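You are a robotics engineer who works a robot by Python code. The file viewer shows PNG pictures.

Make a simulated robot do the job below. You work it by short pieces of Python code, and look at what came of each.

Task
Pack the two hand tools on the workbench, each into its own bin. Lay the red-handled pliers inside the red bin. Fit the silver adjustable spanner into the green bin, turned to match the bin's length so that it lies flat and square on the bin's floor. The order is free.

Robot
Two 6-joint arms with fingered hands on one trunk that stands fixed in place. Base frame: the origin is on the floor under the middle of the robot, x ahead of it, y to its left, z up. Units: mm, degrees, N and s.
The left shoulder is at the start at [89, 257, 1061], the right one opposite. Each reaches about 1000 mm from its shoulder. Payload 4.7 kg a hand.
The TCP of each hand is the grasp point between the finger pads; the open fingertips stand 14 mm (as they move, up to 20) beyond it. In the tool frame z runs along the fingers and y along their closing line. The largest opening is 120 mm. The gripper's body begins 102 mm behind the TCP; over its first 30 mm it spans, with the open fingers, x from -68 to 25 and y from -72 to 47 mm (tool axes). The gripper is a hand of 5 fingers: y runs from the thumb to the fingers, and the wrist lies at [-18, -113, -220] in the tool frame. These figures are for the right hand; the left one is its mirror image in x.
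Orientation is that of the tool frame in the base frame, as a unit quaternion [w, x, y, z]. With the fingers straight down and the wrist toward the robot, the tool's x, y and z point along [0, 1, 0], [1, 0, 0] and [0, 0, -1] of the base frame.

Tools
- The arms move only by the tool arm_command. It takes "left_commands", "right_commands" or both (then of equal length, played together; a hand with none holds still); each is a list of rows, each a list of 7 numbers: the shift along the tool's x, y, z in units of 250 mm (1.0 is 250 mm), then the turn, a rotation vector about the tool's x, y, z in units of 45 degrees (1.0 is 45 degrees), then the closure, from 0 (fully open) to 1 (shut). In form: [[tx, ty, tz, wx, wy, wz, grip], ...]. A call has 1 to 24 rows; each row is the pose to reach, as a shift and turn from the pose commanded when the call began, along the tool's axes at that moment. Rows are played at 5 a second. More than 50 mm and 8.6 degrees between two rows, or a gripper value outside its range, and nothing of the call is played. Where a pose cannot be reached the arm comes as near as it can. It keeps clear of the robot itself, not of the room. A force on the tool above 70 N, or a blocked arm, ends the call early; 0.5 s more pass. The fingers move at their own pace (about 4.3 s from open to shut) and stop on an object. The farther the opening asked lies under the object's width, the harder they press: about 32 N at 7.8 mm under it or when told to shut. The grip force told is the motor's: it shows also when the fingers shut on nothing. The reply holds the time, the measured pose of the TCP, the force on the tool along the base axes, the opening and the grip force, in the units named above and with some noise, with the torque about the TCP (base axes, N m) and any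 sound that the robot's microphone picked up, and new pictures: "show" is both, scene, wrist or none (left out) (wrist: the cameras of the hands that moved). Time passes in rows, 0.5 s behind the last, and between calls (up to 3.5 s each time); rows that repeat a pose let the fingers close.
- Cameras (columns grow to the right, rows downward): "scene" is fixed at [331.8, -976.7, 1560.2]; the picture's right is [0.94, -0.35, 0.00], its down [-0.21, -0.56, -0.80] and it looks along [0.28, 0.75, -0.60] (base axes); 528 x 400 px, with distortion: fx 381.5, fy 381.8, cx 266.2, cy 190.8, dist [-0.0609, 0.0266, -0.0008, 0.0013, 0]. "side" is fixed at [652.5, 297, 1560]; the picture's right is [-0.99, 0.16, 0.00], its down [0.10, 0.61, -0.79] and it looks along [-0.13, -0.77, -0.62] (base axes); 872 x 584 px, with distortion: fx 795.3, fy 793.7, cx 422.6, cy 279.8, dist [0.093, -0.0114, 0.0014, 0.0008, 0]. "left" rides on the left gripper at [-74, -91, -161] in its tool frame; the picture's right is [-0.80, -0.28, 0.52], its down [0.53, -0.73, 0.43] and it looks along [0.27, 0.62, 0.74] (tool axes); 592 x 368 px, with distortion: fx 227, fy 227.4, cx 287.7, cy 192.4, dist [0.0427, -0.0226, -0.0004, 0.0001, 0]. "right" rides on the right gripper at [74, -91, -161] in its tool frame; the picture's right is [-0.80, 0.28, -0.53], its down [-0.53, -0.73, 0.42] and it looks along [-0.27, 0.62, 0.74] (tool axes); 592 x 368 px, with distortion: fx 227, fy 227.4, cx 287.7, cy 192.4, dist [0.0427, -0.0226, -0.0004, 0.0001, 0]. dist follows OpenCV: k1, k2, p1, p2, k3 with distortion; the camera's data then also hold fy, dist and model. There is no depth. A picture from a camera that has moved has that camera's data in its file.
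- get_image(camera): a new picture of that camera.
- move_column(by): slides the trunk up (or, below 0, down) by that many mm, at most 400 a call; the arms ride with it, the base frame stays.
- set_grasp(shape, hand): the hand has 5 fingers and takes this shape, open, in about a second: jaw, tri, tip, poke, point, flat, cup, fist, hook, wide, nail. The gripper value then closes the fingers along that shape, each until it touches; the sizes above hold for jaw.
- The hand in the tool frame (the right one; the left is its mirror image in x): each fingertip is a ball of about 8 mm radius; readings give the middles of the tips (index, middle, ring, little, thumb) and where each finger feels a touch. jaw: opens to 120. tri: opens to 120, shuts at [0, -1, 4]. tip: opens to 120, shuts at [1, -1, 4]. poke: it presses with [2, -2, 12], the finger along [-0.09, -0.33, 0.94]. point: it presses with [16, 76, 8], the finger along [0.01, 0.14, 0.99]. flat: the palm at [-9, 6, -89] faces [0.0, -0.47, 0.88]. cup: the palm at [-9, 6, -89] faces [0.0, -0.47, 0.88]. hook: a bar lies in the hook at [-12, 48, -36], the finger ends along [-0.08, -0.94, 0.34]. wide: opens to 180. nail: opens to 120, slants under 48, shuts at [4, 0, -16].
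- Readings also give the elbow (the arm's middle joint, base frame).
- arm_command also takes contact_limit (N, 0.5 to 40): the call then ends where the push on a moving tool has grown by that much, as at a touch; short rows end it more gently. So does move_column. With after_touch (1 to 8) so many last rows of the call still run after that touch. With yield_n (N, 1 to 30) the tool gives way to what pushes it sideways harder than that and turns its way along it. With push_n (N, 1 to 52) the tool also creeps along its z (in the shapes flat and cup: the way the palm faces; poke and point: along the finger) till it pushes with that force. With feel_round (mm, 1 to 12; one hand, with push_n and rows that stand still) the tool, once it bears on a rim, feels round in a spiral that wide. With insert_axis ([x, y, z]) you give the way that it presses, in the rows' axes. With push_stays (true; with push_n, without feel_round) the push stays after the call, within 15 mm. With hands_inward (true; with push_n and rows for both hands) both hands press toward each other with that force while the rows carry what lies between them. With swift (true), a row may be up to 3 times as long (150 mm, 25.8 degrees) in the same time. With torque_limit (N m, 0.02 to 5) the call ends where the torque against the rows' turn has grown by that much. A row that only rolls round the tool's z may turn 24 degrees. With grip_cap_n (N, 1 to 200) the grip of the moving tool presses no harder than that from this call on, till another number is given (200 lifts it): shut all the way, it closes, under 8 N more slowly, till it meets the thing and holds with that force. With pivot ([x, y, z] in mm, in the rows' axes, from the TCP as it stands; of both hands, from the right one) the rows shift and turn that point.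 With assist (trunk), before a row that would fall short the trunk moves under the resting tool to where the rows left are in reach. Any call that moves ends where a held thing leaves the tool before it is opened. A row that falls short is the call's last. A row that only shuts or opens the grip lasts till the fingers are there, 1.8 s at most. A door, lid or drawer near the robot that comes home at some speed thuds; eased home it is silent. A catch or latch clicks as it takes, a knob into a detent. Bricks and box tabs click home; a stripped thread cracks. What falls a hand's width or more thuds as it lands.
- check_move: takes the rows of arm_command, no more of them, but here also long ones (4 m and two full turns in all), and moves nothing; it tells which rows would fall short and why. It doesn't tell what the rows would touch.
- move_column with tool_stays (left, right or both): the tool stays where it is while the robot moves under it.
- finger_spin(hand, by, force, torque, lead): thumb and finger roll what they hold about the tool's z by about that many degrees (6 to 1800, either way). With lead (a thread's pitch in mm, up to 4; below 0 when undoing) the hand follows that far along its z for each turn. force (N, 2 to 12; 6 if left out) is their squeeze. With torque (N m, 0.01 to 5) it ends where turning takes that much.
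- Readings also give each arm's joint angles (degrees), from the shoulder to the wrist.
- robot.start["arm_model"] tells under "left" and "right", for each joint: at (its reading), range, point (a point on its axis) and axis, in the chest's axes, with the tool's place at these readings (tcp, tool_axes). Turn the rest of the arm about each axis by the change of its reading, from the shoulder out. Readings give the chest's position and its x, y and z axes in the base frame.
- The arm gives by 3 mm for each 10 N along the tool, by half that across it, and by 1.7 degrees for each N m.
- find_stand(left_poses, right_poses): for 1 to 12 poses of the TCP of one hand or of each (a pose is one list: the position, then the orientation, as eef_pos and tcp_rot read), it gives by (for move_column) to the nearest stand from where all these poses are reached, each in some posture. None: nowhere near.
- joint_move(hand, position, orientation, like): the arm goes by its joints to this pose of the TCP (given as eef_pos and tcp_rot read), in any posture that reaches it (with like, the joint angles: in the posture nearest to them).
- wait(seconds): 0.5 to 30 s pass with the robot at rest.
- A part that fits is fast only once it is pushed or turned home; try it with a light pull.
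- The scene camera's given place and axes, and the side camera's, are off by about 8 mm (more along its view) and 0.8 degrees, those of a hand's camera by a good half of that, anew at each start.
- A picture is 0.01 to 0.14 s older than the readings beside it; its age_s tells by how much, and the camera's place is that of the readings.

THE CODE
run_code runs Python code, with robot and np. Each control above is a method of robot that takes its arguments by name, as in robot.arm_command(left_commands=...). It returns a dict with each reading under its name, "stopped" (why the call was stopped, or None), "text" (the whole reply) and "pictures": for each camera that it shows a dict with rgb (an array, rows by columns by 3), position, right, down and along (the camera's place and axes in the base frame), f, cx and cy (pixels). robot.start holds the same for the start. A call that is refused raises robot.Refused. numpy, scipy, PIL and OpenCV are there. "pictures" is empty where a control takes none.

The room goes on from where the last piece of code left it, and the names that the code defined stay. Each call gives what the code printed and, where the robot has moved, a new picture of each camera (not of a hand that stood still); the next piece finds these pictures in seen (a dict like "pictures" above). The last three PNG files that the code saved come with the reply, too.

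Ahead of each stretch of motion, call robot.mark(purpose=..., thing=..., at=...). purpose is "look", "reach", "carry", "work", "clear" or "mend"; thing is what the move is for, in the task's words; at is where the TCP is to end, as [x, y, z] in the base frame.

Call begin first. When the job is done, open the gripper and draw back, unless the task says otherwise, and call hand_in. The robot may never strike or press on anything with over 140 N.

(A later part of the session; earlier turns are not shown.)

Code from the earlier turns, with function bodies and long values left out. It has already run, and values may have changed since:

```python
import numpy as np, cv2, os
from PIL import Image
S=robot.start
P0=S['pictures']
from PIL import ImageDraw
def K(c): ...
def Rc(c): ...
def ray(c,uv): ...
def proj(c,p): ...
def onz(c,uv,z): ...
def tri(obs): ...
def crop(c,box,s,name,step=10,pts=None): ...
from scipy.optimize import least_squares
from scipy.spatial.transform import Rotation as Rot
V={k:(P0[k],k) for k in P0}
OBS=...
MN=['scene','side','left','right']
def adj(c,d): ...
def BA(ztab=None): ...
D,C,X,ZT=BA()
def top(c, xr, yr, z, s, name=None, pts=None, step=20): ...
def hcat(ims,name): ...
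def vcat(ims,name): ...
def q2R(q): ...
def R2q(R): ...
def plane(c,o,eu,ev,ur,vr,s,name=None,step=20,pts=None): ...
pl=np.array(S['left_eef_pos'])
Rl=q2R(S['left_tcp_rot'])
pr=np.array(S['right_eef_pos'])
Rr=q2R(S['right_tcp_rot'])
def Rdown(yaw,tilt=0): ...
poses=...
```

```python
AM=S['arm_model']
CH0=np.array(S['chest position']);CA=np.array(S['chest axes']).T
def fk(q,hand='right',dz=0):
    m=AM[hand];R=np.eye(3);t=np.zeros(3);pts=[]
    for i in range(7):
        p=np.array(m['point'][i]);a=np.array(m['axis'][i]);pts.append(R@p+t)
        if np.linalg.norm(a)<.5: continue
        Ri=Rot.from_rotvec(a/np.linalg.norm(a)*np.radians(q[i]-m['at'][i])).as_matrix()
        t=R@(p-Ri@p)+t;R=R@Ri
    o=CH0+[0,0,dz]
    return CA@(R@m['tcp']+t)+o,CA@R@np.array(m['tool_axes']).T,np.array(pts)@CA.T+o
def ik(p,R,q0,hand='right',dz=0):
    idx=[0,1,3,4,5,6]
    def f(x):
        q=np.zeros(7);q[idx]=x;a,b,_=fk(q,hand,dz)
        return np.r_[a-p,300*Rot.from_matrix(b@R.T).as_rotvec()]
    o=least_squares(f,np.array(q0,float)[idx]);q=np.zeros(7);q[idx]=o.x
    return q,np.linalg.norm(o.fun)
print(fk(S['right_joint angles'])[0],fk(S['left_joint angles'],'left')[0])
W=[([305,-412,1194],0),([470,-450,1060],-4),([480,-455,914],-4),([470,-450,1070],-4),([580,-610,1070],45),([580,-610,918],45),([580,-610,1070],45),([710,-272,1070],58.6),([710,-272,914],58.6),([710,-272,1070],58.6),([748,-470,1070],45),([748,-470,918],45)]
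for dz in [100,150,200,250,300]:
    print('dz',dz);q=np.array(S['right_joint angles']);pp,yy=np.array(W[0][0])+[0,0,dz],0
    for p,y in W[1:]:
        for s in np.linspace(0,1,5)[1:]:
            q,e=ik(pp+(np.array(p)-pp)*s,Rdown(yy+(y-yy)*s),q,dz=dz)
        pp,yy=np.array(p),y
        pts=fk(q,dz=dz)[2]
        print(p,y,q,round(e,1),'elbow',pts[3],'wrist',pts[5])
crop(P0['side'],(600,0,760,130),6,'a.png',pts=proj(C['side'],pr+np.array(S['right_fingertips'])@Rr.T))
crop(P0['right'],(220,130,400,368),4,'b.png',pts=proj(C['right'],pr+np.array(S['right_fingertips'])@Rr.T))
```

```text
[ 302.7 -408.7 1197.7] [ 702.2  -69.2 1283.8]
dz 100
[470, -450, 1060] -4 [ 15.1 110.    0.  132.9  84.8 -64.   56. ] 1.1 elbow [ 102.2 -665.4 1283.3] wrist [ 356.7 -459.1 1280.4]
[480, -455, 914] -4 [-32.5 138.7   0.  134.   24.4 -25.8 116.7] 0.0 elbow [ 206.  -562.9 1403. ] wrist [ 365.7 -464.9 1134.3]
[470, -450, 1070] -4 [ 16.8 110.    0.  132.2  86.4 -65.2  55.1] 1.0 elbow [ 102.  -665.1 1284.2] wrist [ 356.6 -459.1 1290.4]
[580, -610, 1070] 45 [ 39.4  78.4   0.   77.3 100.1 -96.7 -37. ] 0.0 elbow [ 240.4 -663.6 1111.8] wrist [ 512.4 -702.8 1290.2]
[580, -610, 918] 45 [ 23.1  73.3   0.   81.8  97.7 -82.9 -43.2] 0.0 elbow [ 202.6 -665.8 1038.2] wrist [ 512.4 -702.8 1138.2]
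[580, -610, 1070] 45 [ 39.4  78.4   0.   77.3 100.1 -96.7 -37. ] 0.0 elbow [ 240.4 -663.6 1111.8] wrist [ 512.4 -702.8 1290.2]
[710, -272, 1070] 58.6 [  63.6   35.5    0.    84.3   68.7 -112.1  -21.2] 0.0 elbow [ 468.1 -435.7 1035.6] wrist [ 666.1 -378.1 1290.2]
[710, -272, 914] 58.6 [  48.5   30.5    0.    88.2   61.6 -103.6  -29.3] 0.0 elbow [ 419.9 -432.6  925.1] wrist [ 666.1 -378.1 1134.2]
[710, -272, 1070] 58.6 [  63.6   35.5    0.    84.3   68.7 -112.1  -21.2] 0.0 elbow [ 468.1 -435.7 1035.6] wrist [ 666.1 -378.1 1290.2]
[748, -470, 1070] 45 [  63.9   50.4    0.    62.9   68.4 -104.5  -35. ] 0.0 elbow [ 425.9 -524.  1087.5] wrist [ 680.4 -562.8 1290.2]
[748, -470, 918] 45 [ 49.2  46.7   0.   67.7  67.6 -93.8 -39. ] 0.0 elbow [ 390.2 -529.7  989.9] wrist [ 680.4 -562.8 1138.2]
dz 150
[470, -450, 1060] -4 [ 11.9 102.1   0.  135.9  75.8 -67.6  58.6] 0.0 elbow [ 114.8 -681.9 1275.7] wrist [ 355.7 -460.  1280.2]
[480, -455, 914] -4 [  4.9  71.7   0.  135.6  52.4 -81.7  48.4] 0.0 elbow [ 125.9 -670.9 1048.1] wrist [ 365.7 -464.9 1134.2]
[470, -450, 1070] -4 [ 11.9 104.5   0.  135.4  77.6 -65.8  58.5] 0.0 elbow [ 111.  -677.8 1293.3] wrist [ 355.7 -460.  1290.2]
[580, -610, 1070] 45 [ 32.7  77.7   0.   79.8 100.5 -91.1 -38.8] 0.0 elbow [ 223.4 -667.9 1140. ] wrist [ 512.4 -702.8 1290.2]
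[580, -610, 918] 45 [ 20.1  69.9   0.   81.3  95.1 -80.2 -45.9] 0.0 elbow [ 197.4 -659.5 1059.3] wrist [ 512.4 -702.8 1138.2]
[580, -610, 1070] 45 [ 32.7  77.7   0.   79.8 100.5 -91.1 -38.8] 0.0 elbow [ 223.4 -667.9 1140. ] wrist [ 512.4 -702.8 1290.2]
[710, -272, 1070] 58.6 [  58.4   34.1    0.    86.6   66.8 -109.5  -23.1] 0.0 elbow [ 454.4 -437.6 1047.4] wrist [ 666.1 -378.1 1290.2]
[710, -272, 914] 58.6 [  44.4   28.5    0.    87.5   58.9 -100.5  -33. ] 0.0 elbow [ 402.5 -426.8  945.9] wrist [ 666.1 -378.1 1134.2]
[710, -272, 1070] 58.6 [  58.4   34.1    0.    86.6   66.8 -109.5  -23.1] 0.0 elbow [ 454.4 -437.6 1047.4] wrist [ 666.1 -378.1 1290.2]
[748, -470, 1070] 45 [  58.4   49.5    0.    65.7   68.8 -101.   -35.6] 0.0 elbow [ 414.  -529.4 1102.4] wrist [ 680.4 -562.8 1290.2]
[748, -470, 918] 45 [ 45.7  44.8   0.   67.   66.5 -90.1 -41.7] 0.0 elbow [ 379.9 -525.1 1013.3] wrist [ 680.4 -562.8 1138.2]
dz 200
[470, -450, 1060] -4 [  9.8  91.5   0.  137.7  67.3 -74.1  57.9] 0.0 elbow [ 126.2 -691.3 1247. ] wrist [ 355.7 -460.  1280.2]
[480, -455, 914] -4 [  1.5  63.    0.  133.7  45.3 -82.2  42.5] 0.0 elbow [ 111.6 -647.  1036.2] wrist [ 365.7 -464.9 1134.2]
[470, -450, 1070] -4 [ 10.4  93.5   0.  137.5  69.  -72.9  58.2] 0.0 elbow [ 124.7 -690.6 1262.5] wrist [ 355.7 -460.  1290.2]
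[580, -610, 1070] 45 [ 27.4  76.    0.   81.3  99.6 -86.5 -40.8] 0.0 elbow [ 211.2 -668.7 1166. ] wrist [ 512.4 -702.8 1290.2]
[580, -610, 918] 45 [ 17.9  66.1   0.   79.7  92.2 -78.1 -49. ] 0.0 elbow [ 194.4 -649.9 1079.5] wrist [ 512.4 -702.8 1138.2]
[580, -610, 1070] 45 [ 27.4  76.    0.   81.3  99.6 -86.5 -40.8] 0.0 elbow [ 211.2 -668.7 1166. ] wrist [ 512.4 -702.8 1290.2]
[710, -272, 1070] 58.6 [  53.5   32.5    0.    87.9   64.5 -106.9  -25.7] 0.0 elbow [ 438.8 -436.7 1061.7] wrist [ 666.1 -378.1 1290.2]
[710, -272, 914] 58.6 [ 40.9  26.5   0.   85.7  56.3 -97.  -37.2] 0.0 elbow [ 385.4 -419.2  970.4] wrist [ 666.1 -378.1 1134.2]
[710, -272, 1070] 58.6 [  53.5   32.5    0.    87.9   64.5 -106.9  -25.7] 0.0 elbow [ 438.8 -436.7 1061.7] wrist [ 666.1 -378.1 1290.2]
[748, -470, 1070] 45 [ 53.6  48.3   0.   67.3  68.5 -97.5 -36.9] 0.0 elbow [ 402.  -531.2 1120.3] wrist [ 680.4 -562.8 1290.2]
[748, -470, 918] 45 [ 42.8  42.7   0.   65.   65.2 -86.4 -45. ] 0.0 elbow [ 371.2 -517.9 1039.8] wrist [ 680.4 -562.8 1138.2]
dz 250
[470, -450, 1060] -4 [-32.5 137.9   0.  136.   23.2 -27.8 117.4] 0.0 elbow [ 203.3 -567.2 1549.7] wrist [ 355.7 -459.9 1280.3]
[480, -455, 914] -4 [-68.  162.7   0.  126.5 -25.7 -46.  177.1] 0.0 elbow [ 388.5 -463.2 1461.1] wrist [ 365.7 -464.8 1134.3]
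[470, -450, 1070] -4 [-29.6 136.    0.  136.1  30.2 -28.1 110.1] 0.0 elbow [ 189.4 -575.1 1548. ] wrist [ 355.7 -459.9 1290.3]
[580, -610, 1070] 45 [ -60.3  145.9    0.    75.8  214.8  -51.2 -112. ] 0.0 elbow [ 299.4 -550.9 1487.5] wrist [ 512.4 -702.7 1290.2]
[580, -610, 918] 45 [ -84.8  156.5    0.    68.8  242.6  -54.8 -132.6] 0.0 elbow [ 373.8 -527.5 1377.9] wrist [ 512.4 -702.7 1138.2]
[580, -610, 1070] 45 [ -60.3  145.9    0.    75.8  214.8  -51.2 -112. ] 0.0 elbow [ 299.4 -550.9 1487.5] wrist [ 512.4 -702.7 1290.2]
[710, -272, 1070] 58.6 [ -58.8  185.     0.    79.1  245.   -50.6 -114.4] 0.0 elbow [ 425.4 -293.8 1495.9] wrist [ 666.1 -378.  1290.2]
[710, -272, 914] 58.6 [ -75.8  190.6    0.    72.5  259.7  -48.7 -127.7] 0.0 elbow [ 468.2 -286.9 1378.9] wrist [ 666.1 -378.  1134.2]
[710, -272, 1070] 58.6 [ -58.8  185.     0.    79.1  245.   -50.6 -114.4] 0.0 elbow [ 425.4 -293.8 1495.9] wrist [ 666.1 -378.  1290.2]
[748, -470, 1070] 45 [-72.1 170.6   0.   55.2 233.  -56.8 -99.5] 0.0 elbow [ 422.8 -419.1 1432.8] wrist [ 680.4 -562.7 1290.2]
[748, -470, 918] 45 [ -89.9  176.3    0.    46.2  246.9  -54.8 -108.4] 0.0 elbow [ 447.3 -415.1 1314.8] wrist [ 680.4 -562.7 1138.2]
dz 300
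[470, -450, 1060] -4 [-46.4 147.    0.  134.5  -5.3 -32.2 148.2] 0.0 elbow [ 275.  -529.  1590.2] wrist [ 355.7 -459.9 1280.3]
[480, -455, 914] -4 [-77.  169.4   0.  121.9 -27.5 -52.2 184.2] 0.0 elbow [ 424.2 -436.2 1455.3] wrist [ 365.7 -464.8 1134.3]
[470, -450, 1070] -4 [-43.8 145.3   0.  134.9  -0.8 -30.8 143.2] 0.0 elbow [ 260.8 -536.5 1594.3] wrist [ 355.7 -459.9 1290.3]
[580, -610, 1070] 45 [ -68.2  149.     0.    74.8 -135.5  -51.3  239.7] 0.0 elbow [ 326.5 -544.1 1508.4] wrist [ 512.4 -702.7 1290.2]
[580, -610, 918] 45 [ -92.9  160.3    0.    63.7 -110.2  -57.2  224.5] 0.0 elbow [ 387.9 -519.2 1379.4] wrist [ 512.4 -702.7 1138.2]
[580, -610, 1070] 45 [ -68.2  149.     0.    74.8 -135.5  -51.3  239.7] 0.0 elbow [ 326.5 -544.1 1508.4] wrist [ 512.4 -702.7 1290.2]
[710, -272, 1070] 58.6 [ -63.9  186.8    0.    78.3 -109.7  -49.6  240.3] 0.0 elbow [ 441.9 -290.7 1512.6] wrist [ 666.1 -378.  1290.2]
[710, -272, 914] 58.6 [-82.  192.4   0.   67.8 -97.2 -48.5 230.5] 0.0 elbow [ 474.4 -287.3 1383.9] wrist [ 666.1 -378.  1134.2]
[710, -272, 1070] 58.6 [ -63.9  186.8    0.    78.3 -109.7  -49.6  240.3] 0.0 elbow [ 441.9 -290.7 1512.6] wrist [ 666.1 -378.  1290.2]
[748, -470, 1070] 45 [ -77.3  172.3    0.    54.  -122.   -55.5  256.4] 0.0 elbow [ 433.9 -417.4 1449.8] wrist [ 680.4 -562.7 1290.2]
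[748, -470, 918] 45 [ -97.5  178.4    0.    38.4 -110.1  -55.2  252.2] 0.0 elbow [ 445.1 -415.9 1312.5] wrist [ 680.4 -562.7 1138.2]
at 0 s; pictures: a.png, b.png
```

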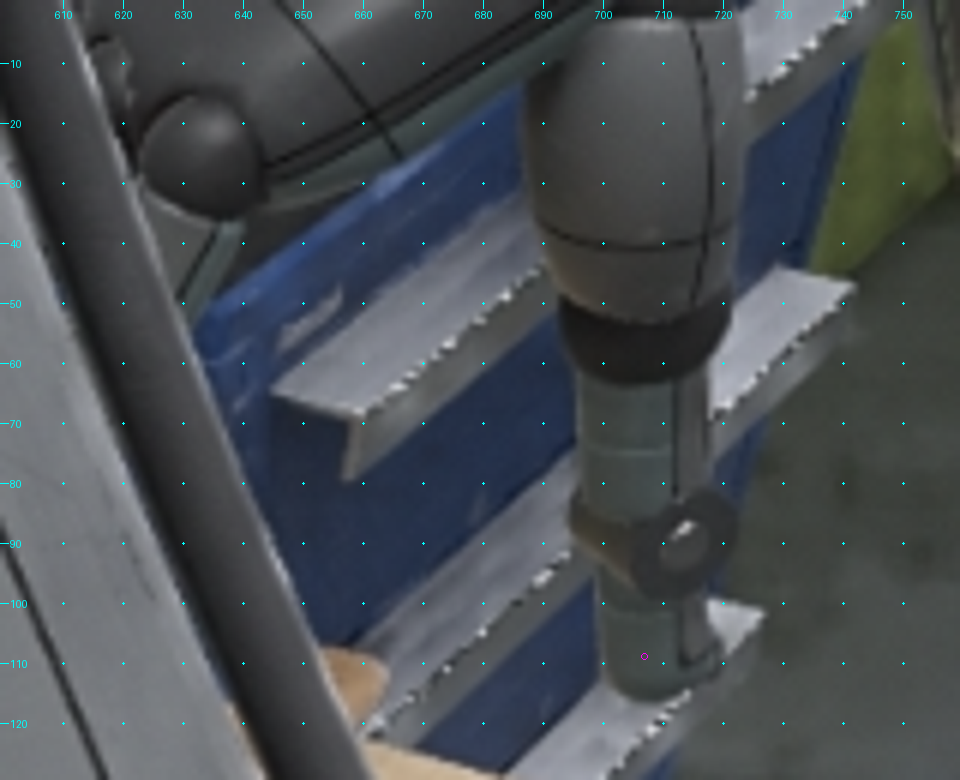

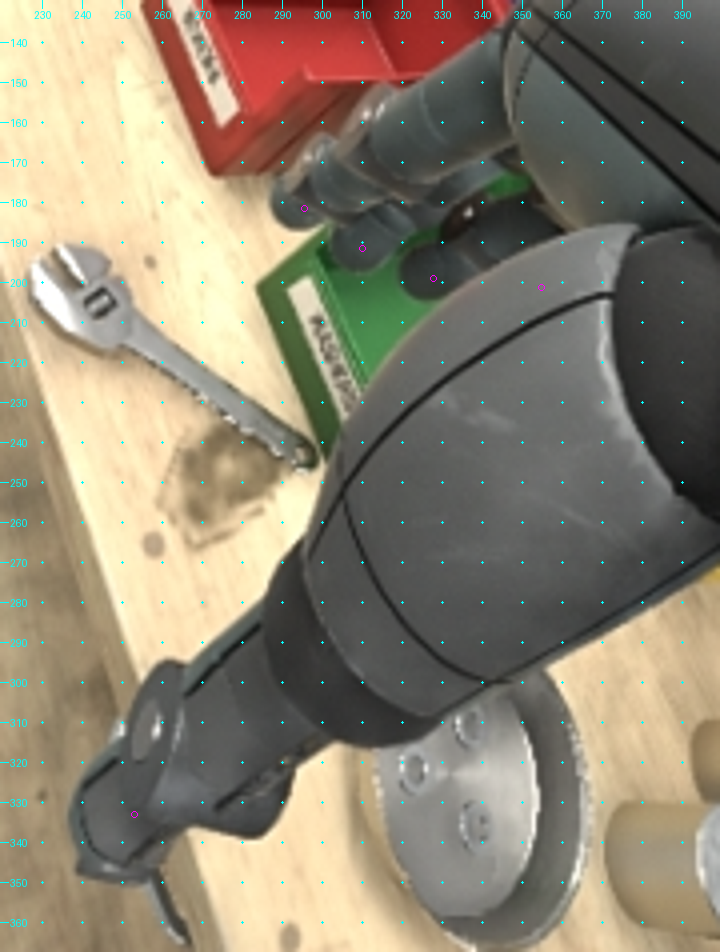

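```python
RNG=np.array(AM['right']['range']);IDX=[0,1,3,4,5,6]
def ik(p,R,q0,hand='right',dz=0):
    def f(x):
        q=np.zeros(7);q[IDX]=x;a,b,_=fk(q,hand,dz)
        return np.r_[a-p,300*Rot.from_matrix(b@R.T).as_rotvec()]
    x=np.array(q0,float)[IDX]
    for it in range(60):
        r=f(x)
        if np.linalg.norm(r)<.05:break
        J=np.array([(f(x+np.eye(6)[i]*.01)-r)/.01 for i in range(6)]).T
        d=-np.linalg.solve(J.T@J+.01*np.eye(6),J.T@r);d*=min(1,8/np.abs(d).max())
        x=np.clip(x+d,RNG[IDX,0],RNG[IDX,1])
    q=np.zeros(7);q[IDX]=x
    return q,np.linalg.norm(f(x))
def binframe(k):
    FL,FR,BL,BR=[X[k+n][:2] for n in ['FL','FR','BL','BR']]
    c=(FL+FR+BL+BR)/4;u=BL+BR-FL-FR;L=np.linalg.norm(u)/2;u/=2*L;v=np.array([-u[1],u[0]])
    return c,u,v,L,(FL+BL-FR-BR)@v/2
for k in 'gr':
    c,u,v,L,Wd=binframe(k);print(k,c,np.degrees(np.arctan2(u[1],u[0])),L,Wd)
def dbox(p,c,u,v,L,Wd,ztop):
    d=np.array([abs((p[:2]-c)@u)-L/2,abs((p[:2]-c)@v)-Wd/2,p[2]-ztop]);return np.linalg.norm(np.maximum(d,0))
e1=onz(C['scene'],(178,343),ZT);e2=onz(C['scene'],(333,128),ZT);print(e1,e2)
def clear(pts):
    seg=np.r_[np.linspace(pts[1],pts[3],10),np.linspace(pts[3],pts[4],5),np.linspace(pts[4],pts[5],12)]
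    u=np.array([1,-1])/2**.5
    b=min(np.linalg.norm(np.maximum([-(p[:2]-e1[:2])@u,p[2]-ZT],0)) for p in seg)
    return np.array([b]+[min(dbox(p,*binframe(k),1025) for p in seg) for k in 'gr'])
W=[([480,-455,914],-4),([470,-450,1070],-4),([580,-610,1070],45),([580,-610,918],45),([710,-272,1070],58.6),([710,-272,914],58.6),([748,-470,1070],45),([748,-470,918],45)]
for dz in [200,250,300,350,400]:
    print('dz',dz);q=np.array([1.5,63,0,133.7,45.3,-82.2,42.5])
    for p,y in W:
        q,e=ik(np.array(p),Rdown(y),q,dz=dz)
        pts=fk(q,dz=dz)[2]
        print(p,y,q,round(e,1),'elbow',pts[3],'clear',clear(pts))
```

```text
g [ 593.1 -632.5] -44.85841830386548 228.89477732128725 143.80107391214648
r [ 747.9 -476.2] -44.95590148820803 230.02476219234336 143.95218598518653
[ 311.3 -531.7  901.2] [1011.2  173.4  901.2]
dz 200
[480, -455, 914] -4 [  1.5  63.    0.  133.7  45.3 -82.2  42.5] 0.0 elbow [ 111.6 -647.  1036.2] clear [147.5 192.8 273.5]
[470, -450, 1070] -4 [ 10.4  93.5   0.  137.5  69.  -72.9  58.2] 0.0 elbow [ 124.7 -690.6 1262.5] clear [361.8 313.2 371.7]
[580, -610, 1070] 45 [ 27.4  76.    0.   81.3  99.6 -86.5 -40.8] 0.0 elbow [ 211.2 -668.7 1166. ] clear [264.8 242.5 367.8]
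[580, -610, 918] 45 [ 17.9  66.1   0.   79.7  92.2 -78.1 -49. ] 0.0 elbow [ 194.4 -650.  1079.5] clear [178.3 118.4 278.8]
[710, -272, 1070] 58.6 [  53.5   32.5    0.    87.9   64.5 -106.9  -25.7] 0.0 elbow [ 438.8 -436.7 1061.7] clear [160.5 123.4 133.4]
[710, -272, 914] 58.6 [ 40.9  26.5   0.   85.7  56.3 -97.  -37.2] 0.0 elbow [ 385.4 -419.2  970.3] clear [ 74.3 101.   77.3]
[748, -470, 1070] 45 [ 53.6  48.3   0.   67.3  68.5 -97.5 -36.9] 0.0 elbow [ 402.  -531.2 1120.3] clear [219.1 125.7 209.9]
[748, -470, 918] 45 [ 42.8  42.7   0.   65.   65.2 -86.4 -45. ] 0.0 elbow [ 371.1 -518.  1039.7] clear [138.5  40.7 115.6]
dz 250
[480, -455, 914] -4 [ -1.5  55.    0.  130.7  38.9 -80.9  36. ] 0.0 elbow [  93.4 -616.9 1033.4] clear [159.7 196.6 273.5]
[470, -450, 1070] -4 [  7.5  83.4   0.  138.2  60.8 -78.   55.6] 0.0 elbow [ 128.1 -689.2 1235.6] clear [334.9 307.  371.7]
[580, -610, 1070] 45 [ 23.2  73.4   0.   81.8  97.8 -83.  -43.1] 0.0 elbow [ 202.9 -665.9 1189.3] clear [288.1 251.3 367.8]
[580, -610, 918] 45 [ 16.4  62.1   0.   77.1  89.3 -76.3 -52.8] 0.0 elbow [ 193.6 -637.4 1100.4] clear [199.3 118.4 278.8]
[710, -272, 1070] 58.6 [  49.    30.7    0.    88.3   61.9 -104.   -28.9] 0.0 elbow [ 422.  -433.2 1078.8] clear [177.6 139.6 149.4]
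[710, -272, 914] 58.6 [ 37.8  24.5   0.   82.9  53.9 -93.1 -41.6] 0.0 elbow [ 369.5 -410.4  998.8] clear [107.2 110.8  87.3]
[748, -470, 1070] 45 [ 49.4  46.7   0.   67.7  67.7 -93.9 -39. ] 0.0 elbow [ 390.6 -529.8 1141. ] clear [239.8 144.5 221.9]
[748, -470, 918] 45 [ 40.6  40.5   0.   61.8  64.  -82.6 -49. ] 0.0 elbow [ 364.7 -508.5 1069.5] clear [168.3  60.1 118.1]
dz 300
[480, -455, 914] -4 [ -4.1  47.8   0.  126.6  33.6 -77.8  29.5] 0.0 elbow [  74.9 -583.7 1041. ] clear [173.3 197.8 273.5]
[470, -450, 1070] -4 [  4.2  73.7   0.  137.7  53.  -81.2  50.9] 0.0 elbow [ 121.8 -675.7 1212.1] clear [312.5 302.1 371.7]
[580, -610, 1070] 45 [ 20.2  70.1   0.   81.3  95.2 -80.3 -45.8] 0.0 elbow [ 197.6 -659.8 1210.5] clear [309.3 257.3 367.8]
[580, -610, 918] 45 [ 15.7  58.    0.   73.3  86.5 -74.6 -57.2] 0.0 elbow [ 195.2 -622.3 1122.9] clear [214.4 118.4 278.8]
[710, -272, 1070] 58.6 [  44.9   28.8    0.    87.6   59.2 -100.9  -32.6] 0.0 elbow [ 404.6 -427.6 1099.2] clear [198.1 157.3 167.7]
[710, -272, 914] 58.6 [ 35.3  22.6   0.   79.   52.  -88.8 -46.3] 0.0 elbow [ 355.9 -400.7 1031.3] clear [139.1 122.8  96.5]
[748, -470, 1070] 45 [ 45.8  44.9   0.   67.   66.5 -90.3 -41.6] 0.0 elbow [ 380.2 -525.4 1164.4] clear [263.1 164.1 233.2]
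[748, -470, 918] 45 [ 39.1  38.2   0.   57.2  63.1 -78.4 -53.7] 0.0 elbow [ 361.3 -497.  1103.1] clear [195.1  80.6 119.1]
dz 350
[480, -455, 914] -4 [ -6.2  41.5   0.  121.6  29.3 -73.4  23.4] 0.0 elbow [  58.6 -550.3 1058.2] clear [193.7 197.8 273.5]
[470, -450, 1070] -4 [  0.9  64.5   0.  135.9  45.7 -82.4  44.7] 0.0 elbow [ 107.7 -652.1 1195.8] clear [300.4 301.5 371.7]
[580, -610, 1070] 45 [ 18.   66.3   0.   79.8  92.3 -78.2 -48.9] 0.0 elbow [ 194.5 -650.4 1230.7] clear [329.5 261.7 367.8]
[580, -610, 918] 45 [ 15.6  53.9   0.   68.2  84.2 -72.8 -62.4] 0.0 elbow [ 199.8 -605.2 1148.4] clear [230.4 118.4 278.8]
[710, -272, 1070] 58.6 [ 41.3  26.8   0.   85.9  56.6 -97.4 -36.6] 0.0 elbow [ 387.4 -420.2 1123.2] clear [223.4 176.6 187.4]
[710, -272, 914] 58.6 [ 33.5  20.8   0.   73.9  50.5 -84.1 -51.3] 0.0 elbow [ 345.5 -390.7 1068. ] clear [168.4 135.2 104.3]
[748, -470, 1070] 45 [ 42.9  42.8   0.   65.1  65.3 -86.6 -44.9] 0.0 elbow [ 371.5 -518.3 1190.6] clear [289.4 183.8 244.2]
[748, -470, 918] 45 [ 38.7  35.9   0.   50.6  62.7 -73.9 -59.4] 0.0 elbow [ 362.4 -483.7 1141.8] clear [220.7 101.6 119.1]
dz 400
[480, -455, 914] -4 [ -7.6  36.1   0.  115.7  26.2 -68.   17.9] 0.0 elbow [  46.5 -518.8 1083.5] clear [216.  197.8 273.5]
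[470, -450, 1070] -4 [ -2.3  56.1   0.  132.9  39.1 -81.5  37.9] 0.0 elbow [  88.9 -621.4 1189.7] clear [303.4 305.4 371.7]
[580, -610, 1070] 45 [ 16.5  62.2   0.   77.2  89.4 -76.4 -52.6] 0.0 elbow [ 193.6 -637.9 1251.5] clear [350.4 265.  367.8]
[580, -610, 918] 45 [ 16.3  50.    0.   61.6  82.4 -70.8 -68.6] 0.0 elbow [ 208.6 -586.6 1177.6] clear [237.  118.4 278.8]
[710, -272, 1070] 58.6 [ 38.1  24.8   0.   83.2  54.2 -93.6 -41. ] 0.0 elbow [ 371.4 -411.5 1151.1] clear [253.5 198.4 207.2]
[710, -272, 914] 58.6 [ 32.5  19.1   0.   67.4  49.8 -78.8 -56.8] 0.0 elbow [ 339.4 -380.4 1109.3] clear [195.7 148.5 108.9]
[748, -470, 1070] 45 [ 40.6  40.6   0.   62.   64.1 -82.7 -48.8] 0.0 elbow [ 364.9 -508.9 1220.2] clear [319.  204.2 254.6]
[748, -470, 918] 45 [ 39.6  33.7   0.   41.3  63.2 -68.9 -66.7] 0.0 elbow [ 370.6 -468.3 1187.8] clear [237.  117.3 119.1]
at 0 s; pictures: none, as the robot has not moved
```

```python
from scipy.spatial.transform import Slerp
from scipy.ndimage import gaussian_filter1d
ST=dict(p=np.array(S['right_eef_pos'],float),R=q2R(S['right_tcp_rot']),g=0.,last=S)
def G(w): return float(np.clip(1-w/120,0,1))
def plan(wps,vmax=40,wmax=7,blend=25,n=None):
    """wps: list of (pos,R,grip); smooth path from the present commanded pose"""
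    ps=np.array([ST['p']]+[np.array(w[0],float) for w in wps]);Rs=[ST['R']]+[w[1] for w in wps];gs=[ST['g']]+[w[2] for w in wps]
    rv=np.array([np.degrees(Rot.from_matrix(ST['R'].T@R).as_rotvec()) for R in Rs])
    seg=np.maximum(np.maximum(np.linalg.norm(np.diff(ps,axis=0),axis=1),np.linalg.norm(np.diff(rv,axis=0),axis=1)*vmax/wmax),1e-3)
    s=np.r_[0,np.cumsum(seg)];Y=np.c_[ps,rv,gs]
    N=600;ss=np.linspace(0,s[-1],N);Z=np.array([np.interp(ss,s,Y[:,i]) for i in range(7)]).T
    if len(wps)>1 and blend:
        Zp=np.r_[2*Z[0]-Z[:0:-1],Z,2*Z[-1]-Z[-2::-1]]
        Z=gaussian_filter1d(Zp,blend/s[-1]*N,axis=0,truncate=3)[N-1:2*N-1]
    if n is None: n=max(3,int(np.ceil(s[-1]/vmax))+3)
    w=np.ones(n);r=[.25,.55,.8]
    for i,a in enumerate(r):
        if i<n: w[i]=min(w[i],a);w[n-1-i]=min(w[n-1-i],a)
    t=np.cumsum(w)/w.sum()*s[-1]
    Zt=np.array([np.interp(t,ss,Z[:,i]) for i in range(7)]).T
    return [(z[:3],ST['R']@Rot.from_rotvec(np.radians(z[3:6])).as_matrix(),float(np.clip(z[6],0,1))) for z in Zt]
def rows(path):
    return [[float(a) for a in np.r_[ST['R'].T@(p-ST['p'])/250,np.degrees(Rot.from_matrix(ST['R'].T@R).as_rotvec())/45,g]] for p,R,g in path]
def rep(r):
    R=q2R(r['right_tcp_rot'])
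    print('\n'.join(l for l in r['text'].split('\n') if not l.startswith('left')))
    print('yaw %.1f'%np.degrees(np.arctan2(R[1,1],R[0,1])),'zaxis',np.round(R[:,2],3).tolist(),'stopped',r['stopped'])
def sync(r):
    ST['p']=np.array(r['right_eef_pos'],float);ST['R']=q2R(r['right_tcp_rot']);ST['last']=r
def go(path,**kw):
    r=robot.arm_command(right_commands=rows(path),**kw)
    ST['last']=r;ST['g']=path[-1][2]
    if r['stopped'] or 'push_n' in kw: 
        ST['p']=np.array(r['right_eef_pos'],float);ST['R']=path[-1][1]
    else: ST['p'],ST['R']=path[-1][0].copy(),path[-1][1]
    rep(r);return r
def sim(path,dz,q=None):
    q=np.array(ST['last']['right_joint angles']) if q is None else q
    for p,R,g in path:
        q,e=ik(p,R,q,dz=dz);print(p,round(g,2),q,round(e,1),clear(fk(q,dz=dz)[2]))
    return q
H1=np.array([505,-430,1130.])
path=plan([(H1,Rdown(-3.5),G(50))],vmax=22)
q=sim(path,0)
for dz in range(25,351,25): q=sim([(H1,Rdown(-3.5),0)],dz,q)
print(robot.check_move(right_commands=rows(path+[(H1-[0,0,d],Rdown(-3.5),G(50)) for d in range(50,351,50)]))['text'])
```

```text
[ 310.  -412.3 1192.7] 0.01 [ 63.5 116.    0.  123.7 122.8 -98.1  47.8] 0.0 [318.6 430.3 546.5]
[ 320.8 -413.3 1189.3] 0.05 [ 60.  117.8   0.  123.5 122.1 -94.7  46.2] 0.0 [325.6 436.4 549. ]
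[ 336.5 -414.7 1184.2] 0.09 [ 54.9 120.4   0.  123.1 121.4 -89.7  44. ] 0.0 [335.  445.2 546.2]
[ 356.1 -416.5 1177.9] 0.15 [ 48.6 123.7   0.  122.4 120.8 -83.5  41.6] 0.0 [346.2 454.7 527.9]
[ 375.7 -418.3 1171.6] 0.21 [ 42.5 127.    0.  121.6 120.8 -77.3  39.3] 0.0 [355.4 446.9 509.7]
[ 395.3 -420.1 1165.3] 0.26 [ 36.5 130.1   0.  120.6 121.1 -71.4  37.3] 0.0 [362.3 436.  491.7]
[ 414.8 -421.8 1159. ] 0.32 [ 30.8 133.2   0.  119.4 121.8 -65.8  35.3] 0.0 [366.7 423.  473.9]
[ 434.4 -423.6 1152.7] 0.38 [ 25.3 136.2   0.  118.  123.  -60.4  33.3] 0.0 [370.5 409.8 456.3]
[ 454.  -425.4 1146.4] 0.43 [ 20.  139.2   0.  116.4 124.6 -55.4  31.3] 0.0 [372.5 396.9 439. ]
[ 473.6 -427.2 1140.1] 0.49 [ 15.  142.    0.  114.7 126.6 -50.8  29.1] 0.0 [374.2 384.1 422. ]
[ 489.3 -428.6 1135. ] 0.54 [ 11.1 144.2   0.  113.2 128.6 -47.4  27.3] 0.0 [375.4 374.1 408.6]
[ 500.1 -429.6 1131.6] 0.57 [  8.5 145.7   0.  112.1 130.1 -45.3  25.9] 0.0 [376.2 367.3 399.5]
[ 505. -430. 1130.] 0.58 [  7.4 146.3   0.  111.6 130.9 -44.3  25.2] 0.0 [376.5 364.3 395.5]
[ 505. -430. 1130.] 0 [  6.5 144.5   0.  114.8 125.8 -42.1  29.6] 0.0 [387.  364.3 395.5]
[ 505. -430. 1130.] 0 [  5.3 142.9   0.  117.8 120.5 -40.   34.1] 0.0 [398.  364.3 395.5]
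[ 505. -430. 1130.] 0 [  3.7 141.5   0.  120.5 114.9 -37.8  38.9] 0.0 [410.1 364.3 395.5]
[ 505. -430. 1130.] 0 [  1.5 140.4   0.  122.9 108.9 -35.6  44. ] 0.0 [423.5 364.3 395.5]
[ 505. -430. 1130.] 0 [ -1.2 139.6   0.  125.1 102.5 -33.2  49.5] 0.0 [438.1 364.3 395.5]
[ 505. -430. 1130.] 0 [ -4.4 139.4   0.  127.   95.4 -30.6  55.7] 0.0 [449.1 364.3 395.5]
[ 505. -430. 1130.] 0 [ -8.3 139.7   0.  128.6  87.2 -27.7  63.1] 0.0 [449.1 364.3 395.5]
[ 505. -430. 1130.] 0 [-12.7 140.7   0.  129.9  77.1 -24.8  72.5] 0.0 [449.1 364.3 395.5]
[ 505. -430. 1130.] 0 [-17.5 142.1   0.  131.   64.5 -22.2  84.6] 0.0 [449.1 364.3 395.5]
[ 505. -430. 1130.] 0 [-22.7 144.1   0.  131.7  48.9 -20.6 100. ] 0.0 [449.1 364.3 395.5]
[ 505. -430. 1130.] 0 [-28.1 146.5   0.  132.   31.5 -20.3 117.4] 0.0 [449.1 364.3 395.5]
[ 505. -430. 1130.] 0 [-33.7 147.    0.  132.1  15.  -21.8 134.2] 12.3 [445.4 359.9 394.6]
[ 505. -430. 1130.] 0 [-39.3 147.    0.  131.9   1.7 -24.7 148.2] 29.3 [441.4 355.3 395.3]
[ 505. -430. 1130.] 0 [-44.9 147.    0.  131.5  -8.  -28.6 158.8] 48.2 [438.4 351.9 398.2]
right hand would fall short: row 19, 20 (row 19: joint 2 at its end (1 is at the shoulder); short by 20.0 mm and 0.0 degrees; another posture of the arm reaches the last pose; with assist the robot looks for a place from which the rows are in reach)
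right fingertips at the last pose, as now bent (base frame): [[574.0, -426.0, 779.0], [573.0, -446.0, 778.0], [572.0, -466.0, 783.0], [569.0, -484.0, 805.0], [437.0, -425.0, 780.0]]
at 0 s; pictures: scene, side
```

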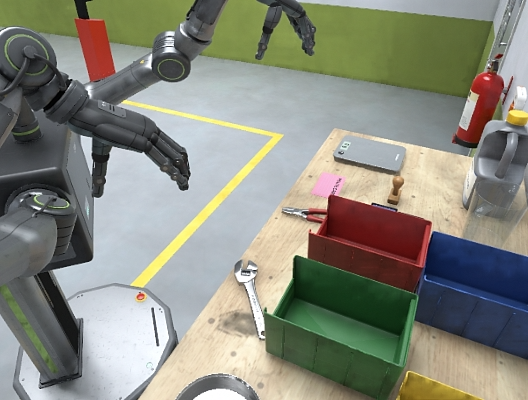

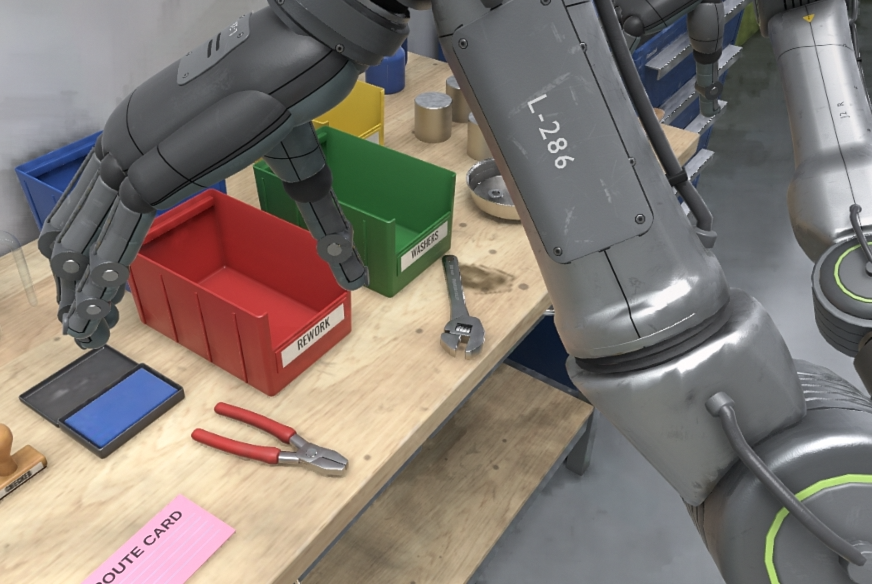

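```python
H1=np.array([485,-440,1100.])
q=np.array([0.9,64.5,0,135.9,45.7,-82.4,44.7])
for dz in range(350,-1,-25): q=sim([(H1,Rdown(-3.5),0)],dz,q)
qH=q.copy()
q0=np.array(S['right_joint angles'])
for s in np.linspace(0,1,9):
    p,R,pts=fk(q0+(qH-q0)*s);print(p,R[:,2].round(2).tolist(),clear(pts))
```

```text
[ 485. -440. 1100.] 0 [  6.8  64.7   0.  136.   49.1 -87.2  45.4] 0.0 [303.5 305.7 383.6]
[ 485. -440. 1100.] 0 [  8.9  68.8   0.  136.7  52.9 -87.   48.1] 0.0 [307.  305.3 383.6]
[ 485. -440. 1100.] 0 [ 11.1  72.8   0.  137.1  56.8 -86.6  50.5] 0.0 [312.1 306.  383.6]
[ 485. -440. 1100.] 0 [ 13.4  76.7   0.  137.2  60.8 -86.   52.4] 0.0 [317.6 307.6 383.6]
[ 485. -440. 1100.] 0 [ 15.8  80.4   0.  136.9  64.7 -85.3  53.8] 0.0 [322.4 309.5 383.6]
[ 485. -440. 1100.] 0 [ 18.4  83.8   0.  136.4  68.6 -84.7  54.7] 0.0 [325.3 310.8 383.6]
[ 485. -440. 1100.] 0 [ 21.2  86.6   0.  135.6  72.5 -84.5  55. ] 0.0 [324.9 311.3 383.6]
[ 485. -440. 1100.] 0 [ 24.3  88.8   0.  134.5  76.2 -85.   54.8] 0.0 [320.  310.  383.6]
[ 485. -440. 1100.] 0 [ 27.9  90.2   0.  133.1  79.5 -86.5  54.2] 0.0 [308.2 306.  383.6]
[ 485. -440. 1100.] 0 [ 32.1  90.5   0.  131.5  82.5 -89.1  53.4] 0.0 [291.3 298.6 383.6]
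[ 485. -440. 1100.] 0 [ 36.8  89.9   0.  129.7  85.  -92.9  52.6] 0.0 [270.2 286.9 383.6]
[ 485. -440. 1100.] 0 [ 41.9  88.5   0.  127.7  86.8 -97.5  51.8] 0.0 [246.8 270.9 382.9]
[ 485. -440. 1100.] 0 [  47.2   86.5    0.   125.4   88.1 -102.6   51.1] 0.0 [222.9 251.1 379.3]
[ 485. -440. 1100.] 0 [  52.6   84.2    0.   123.    88.8 -108.1   50.5] 0.0 [200.1 228.7 372.2]
[ 485. -440. 1100.] 0 [  57.9   81.7    0.   120.3   89.1 -113.5   49.9] 0.0 [178.1 204.8 361.6]
[ 302.7 -408.7 1197.7] [0.0, -0.0, -1.0] [333.2 445.9 552.5]
[ 325.4 -419.7 1189.2] [0.0, -0.01, -1.0] [315.1 425.3 545. ]
[ 348.6 -428.8 1179.6] [0.0, -0.02, -1.0] [296.1 401.6 533.5]
[ 372.1 -435.8 1168.9] [0.01, -0.02, -1.0] [276.3 374.7 507.8]
[ 395.6 -440.9 1157.2] [0.01, -0.02, -1.0] [256.2 344.5 480.7]
[ 418.8 -443.8 1144.4] [0.01, -0.02, -1.0] [236.3 309.8 452.4]
[ 441.6 -444.6 1130.5] [0.01, -0.02, -1.0] [216.7 274.8 422.9]
[ 463.8 -443.4 1115.7] [0.0, -0.01, -1.0] [197.3 239.6 392.6]
[ 485. -440. 1100.] [-0.0, 0.0, -1.0] [178.1 204.8 361.6]
at 0 s; pictures: none, as the robot has not moved
```

```python
H1=np.array([478,-448,1075.])
qH,e=ik(H1,Rdown(-3.5),qH,dz=0);print(qH,e)
robot.mark(purpose='reach',thing='silver adjustable spanner',at=[478,-463,914])
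r=robot.set_grasp(shape='tri',hand='right')
r=robot.joint_move(hand='right',position=H1.tolist(),orientation=R2q(Rdown(-3.5)),like=qH.tolist());rep(r)
if not r['stopped'] and np.abs(np.array(r['right_joint angles'])-qH).max()<8:
    r=robot.move_column(by=350,tool_stays='right');rep(r)
sync(r)
```

```text
[  49.6   88.7    0.   123.    90.9 -103.3   49.4] 0.0014680453203409804
t: 4.1
right_eef_pos: [477.0, -448.7, 1074.0]
right_tcp_rot: [-0.002, 0.728, 0.686, 0.0]
right_force: [1.1, -0.2, 0.2]
right_torque: [-0.03, 0.01, 0.04]
right_grip_width: 118.4
right_grasp_force: 0.1
right_shape: tri
right_fingertips: [[10.5, 67.8, 3.9], [-10.0, 68.0, 4.9], [-30.2, -8.8, -65.3], [-43.6, -10.4, -72.9], [0.2, -69.1, 2.1]]
right_joint angles: [50.4, 88.9, 0.0, 123.5, 91.5, -103.7, 50.0]
right_elbow: [211.2, -669.1, 1097.9]
trunk travel left (down, up): [-506.0, 434.0]
chest position: [4.4, -3.2, 1029.3]
chest axes: [[1.0, 0.0, -0.0039], [0.0, 1.0, 0.0027], [0.0039, -0.0027, 1.0]]
yaw -3.4 zaxis [-0.003, 0.003, -1.0] stopped None
t: 9.8
right_eef_pos: [477.0, -448.9, 1073.6]
right_tcp_rot: [-0.003, 0.728, 0.686, -0.001]
right_force: [0.8, 0.1, 0.0]
right_torque: [0.04, -0.01, -0.01]
right_grip_width: 118.4
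right_grasp_force: 0.0
right_shape: tri
right_fingertips: [[10.5, 67.8, 3.9], [-10.0, 68.0, 4.9], [-30.2, -8.8, -65.3], [-43.6, -10.4, -72.9], [0.2, -69.1, 2.1]]
right_joint angles: [2.7, 64.0, 0.0, 136.1, 46.5, -84.1, 44.4]
right_elbow: [115.8, -649.9, 1192.7]
trunk travel left (down, up): [-856.0, 84.0]
chest position: [5.7, -4.1, 1379.7]
chest axes: [[1.0, 0.0, -0.0036], [0.0, 1.0, 0.0027], [0.0036, -0.0027, 1.0]]
yaw -3.4 zaxis [-0.006, 0.003, -1.0] stopped None
at 10 s; pictures: scene, right, left, side
```

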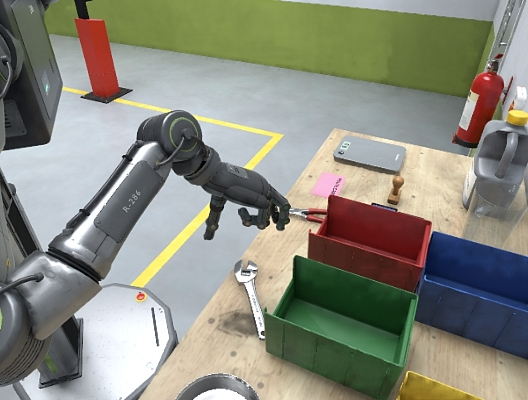

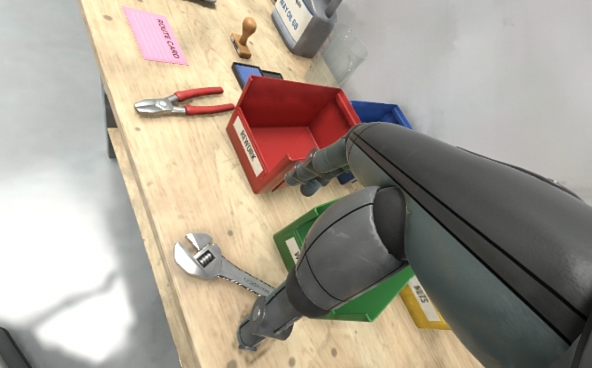

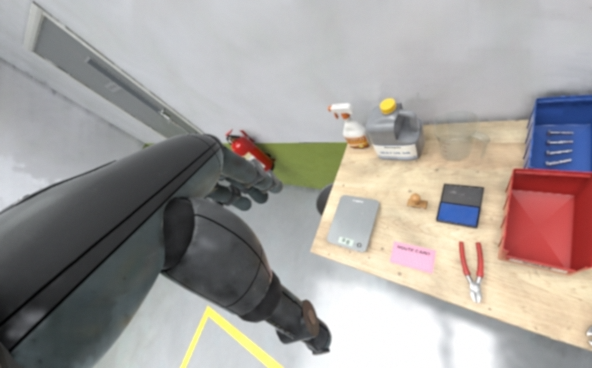

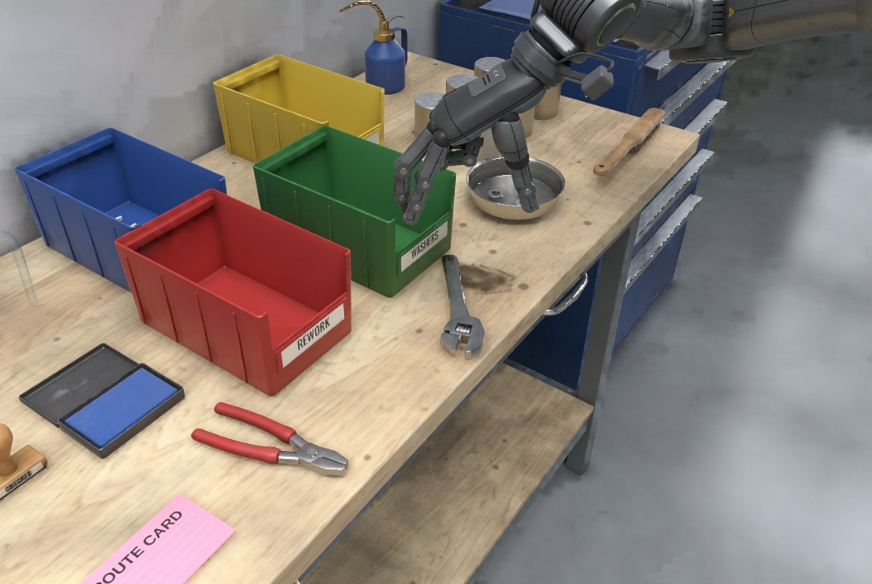

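```python
P1=dict(seen);r1=ST['last']
def cam(P,k): return adj(P[k],D[MN.index(k)])
def tips(r): return np.array(r['right_eef_pos'])+np.array(r['right_fingertips'])@q2R(r['right_tcp_rot']).T
c=cam(P1,'right')
for n in X: print(n,proj(c,X[n])[0])
allp=proj(c,np.array(list(X.values())))
crop(c,(100,0,360,180),5,'a.png',pts=allp)
crop(c,(160,190,420,368),5,'b.png',pts=allp)
crop(P1['side'],(380,140,560,240),6,'c1.png',pts=proj(C['side'],tips(r1)))
crop(P1['scene'],(190,180,310,250),9,'c2.png',pts=proj(C['scene'],tips(r1)))
vcat([Image.open('c1.png'),Image.open('c2.png')],'c.png');os.remove('c1.png');os.remove('c2.png')
print(proj(C['side'],tips(r1)),proj(C['scene'],tips(r1)))
```

```text
kA [229.6 233. ]
kB [136.8 128.4]
kC [230.7 367.6]
kD [291.4 362.6]
kE [333.8 352.8]
kF [107.3  17. ]
kG [139.1  -0.7]
kI [307.6 101.9]
c1 [188.4  65.3]
c2 [143.8  59.4]
c3 [164.8  16.3]
c4 [121.    5.9]
stamp [249.1  25.1]
worm [204.6 258.3]
pivot [162.9 104.9]
gFL [315.2 208.7]
gFR [371.  321.2]
gBL [394.2 179.8]
gBR [435.5 249.6]
rFL [249.7  75.7]
rBR [374.3 146.8]
rFR [288.9 159.5]
rBL [340.9  89.4]
[[409.3 215.6]
 [407.6 206.6]
 [473.6 140.5]
 [473.6 128.8]
 [526.9 203.1]] [[277.1 221.3]
 [280.4 228.4]
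 [243.1 213.7]
 [243.9 215.3]
 [209.1 236.9]]
at 10 s; pictures: a.png, b.png, c.png
```

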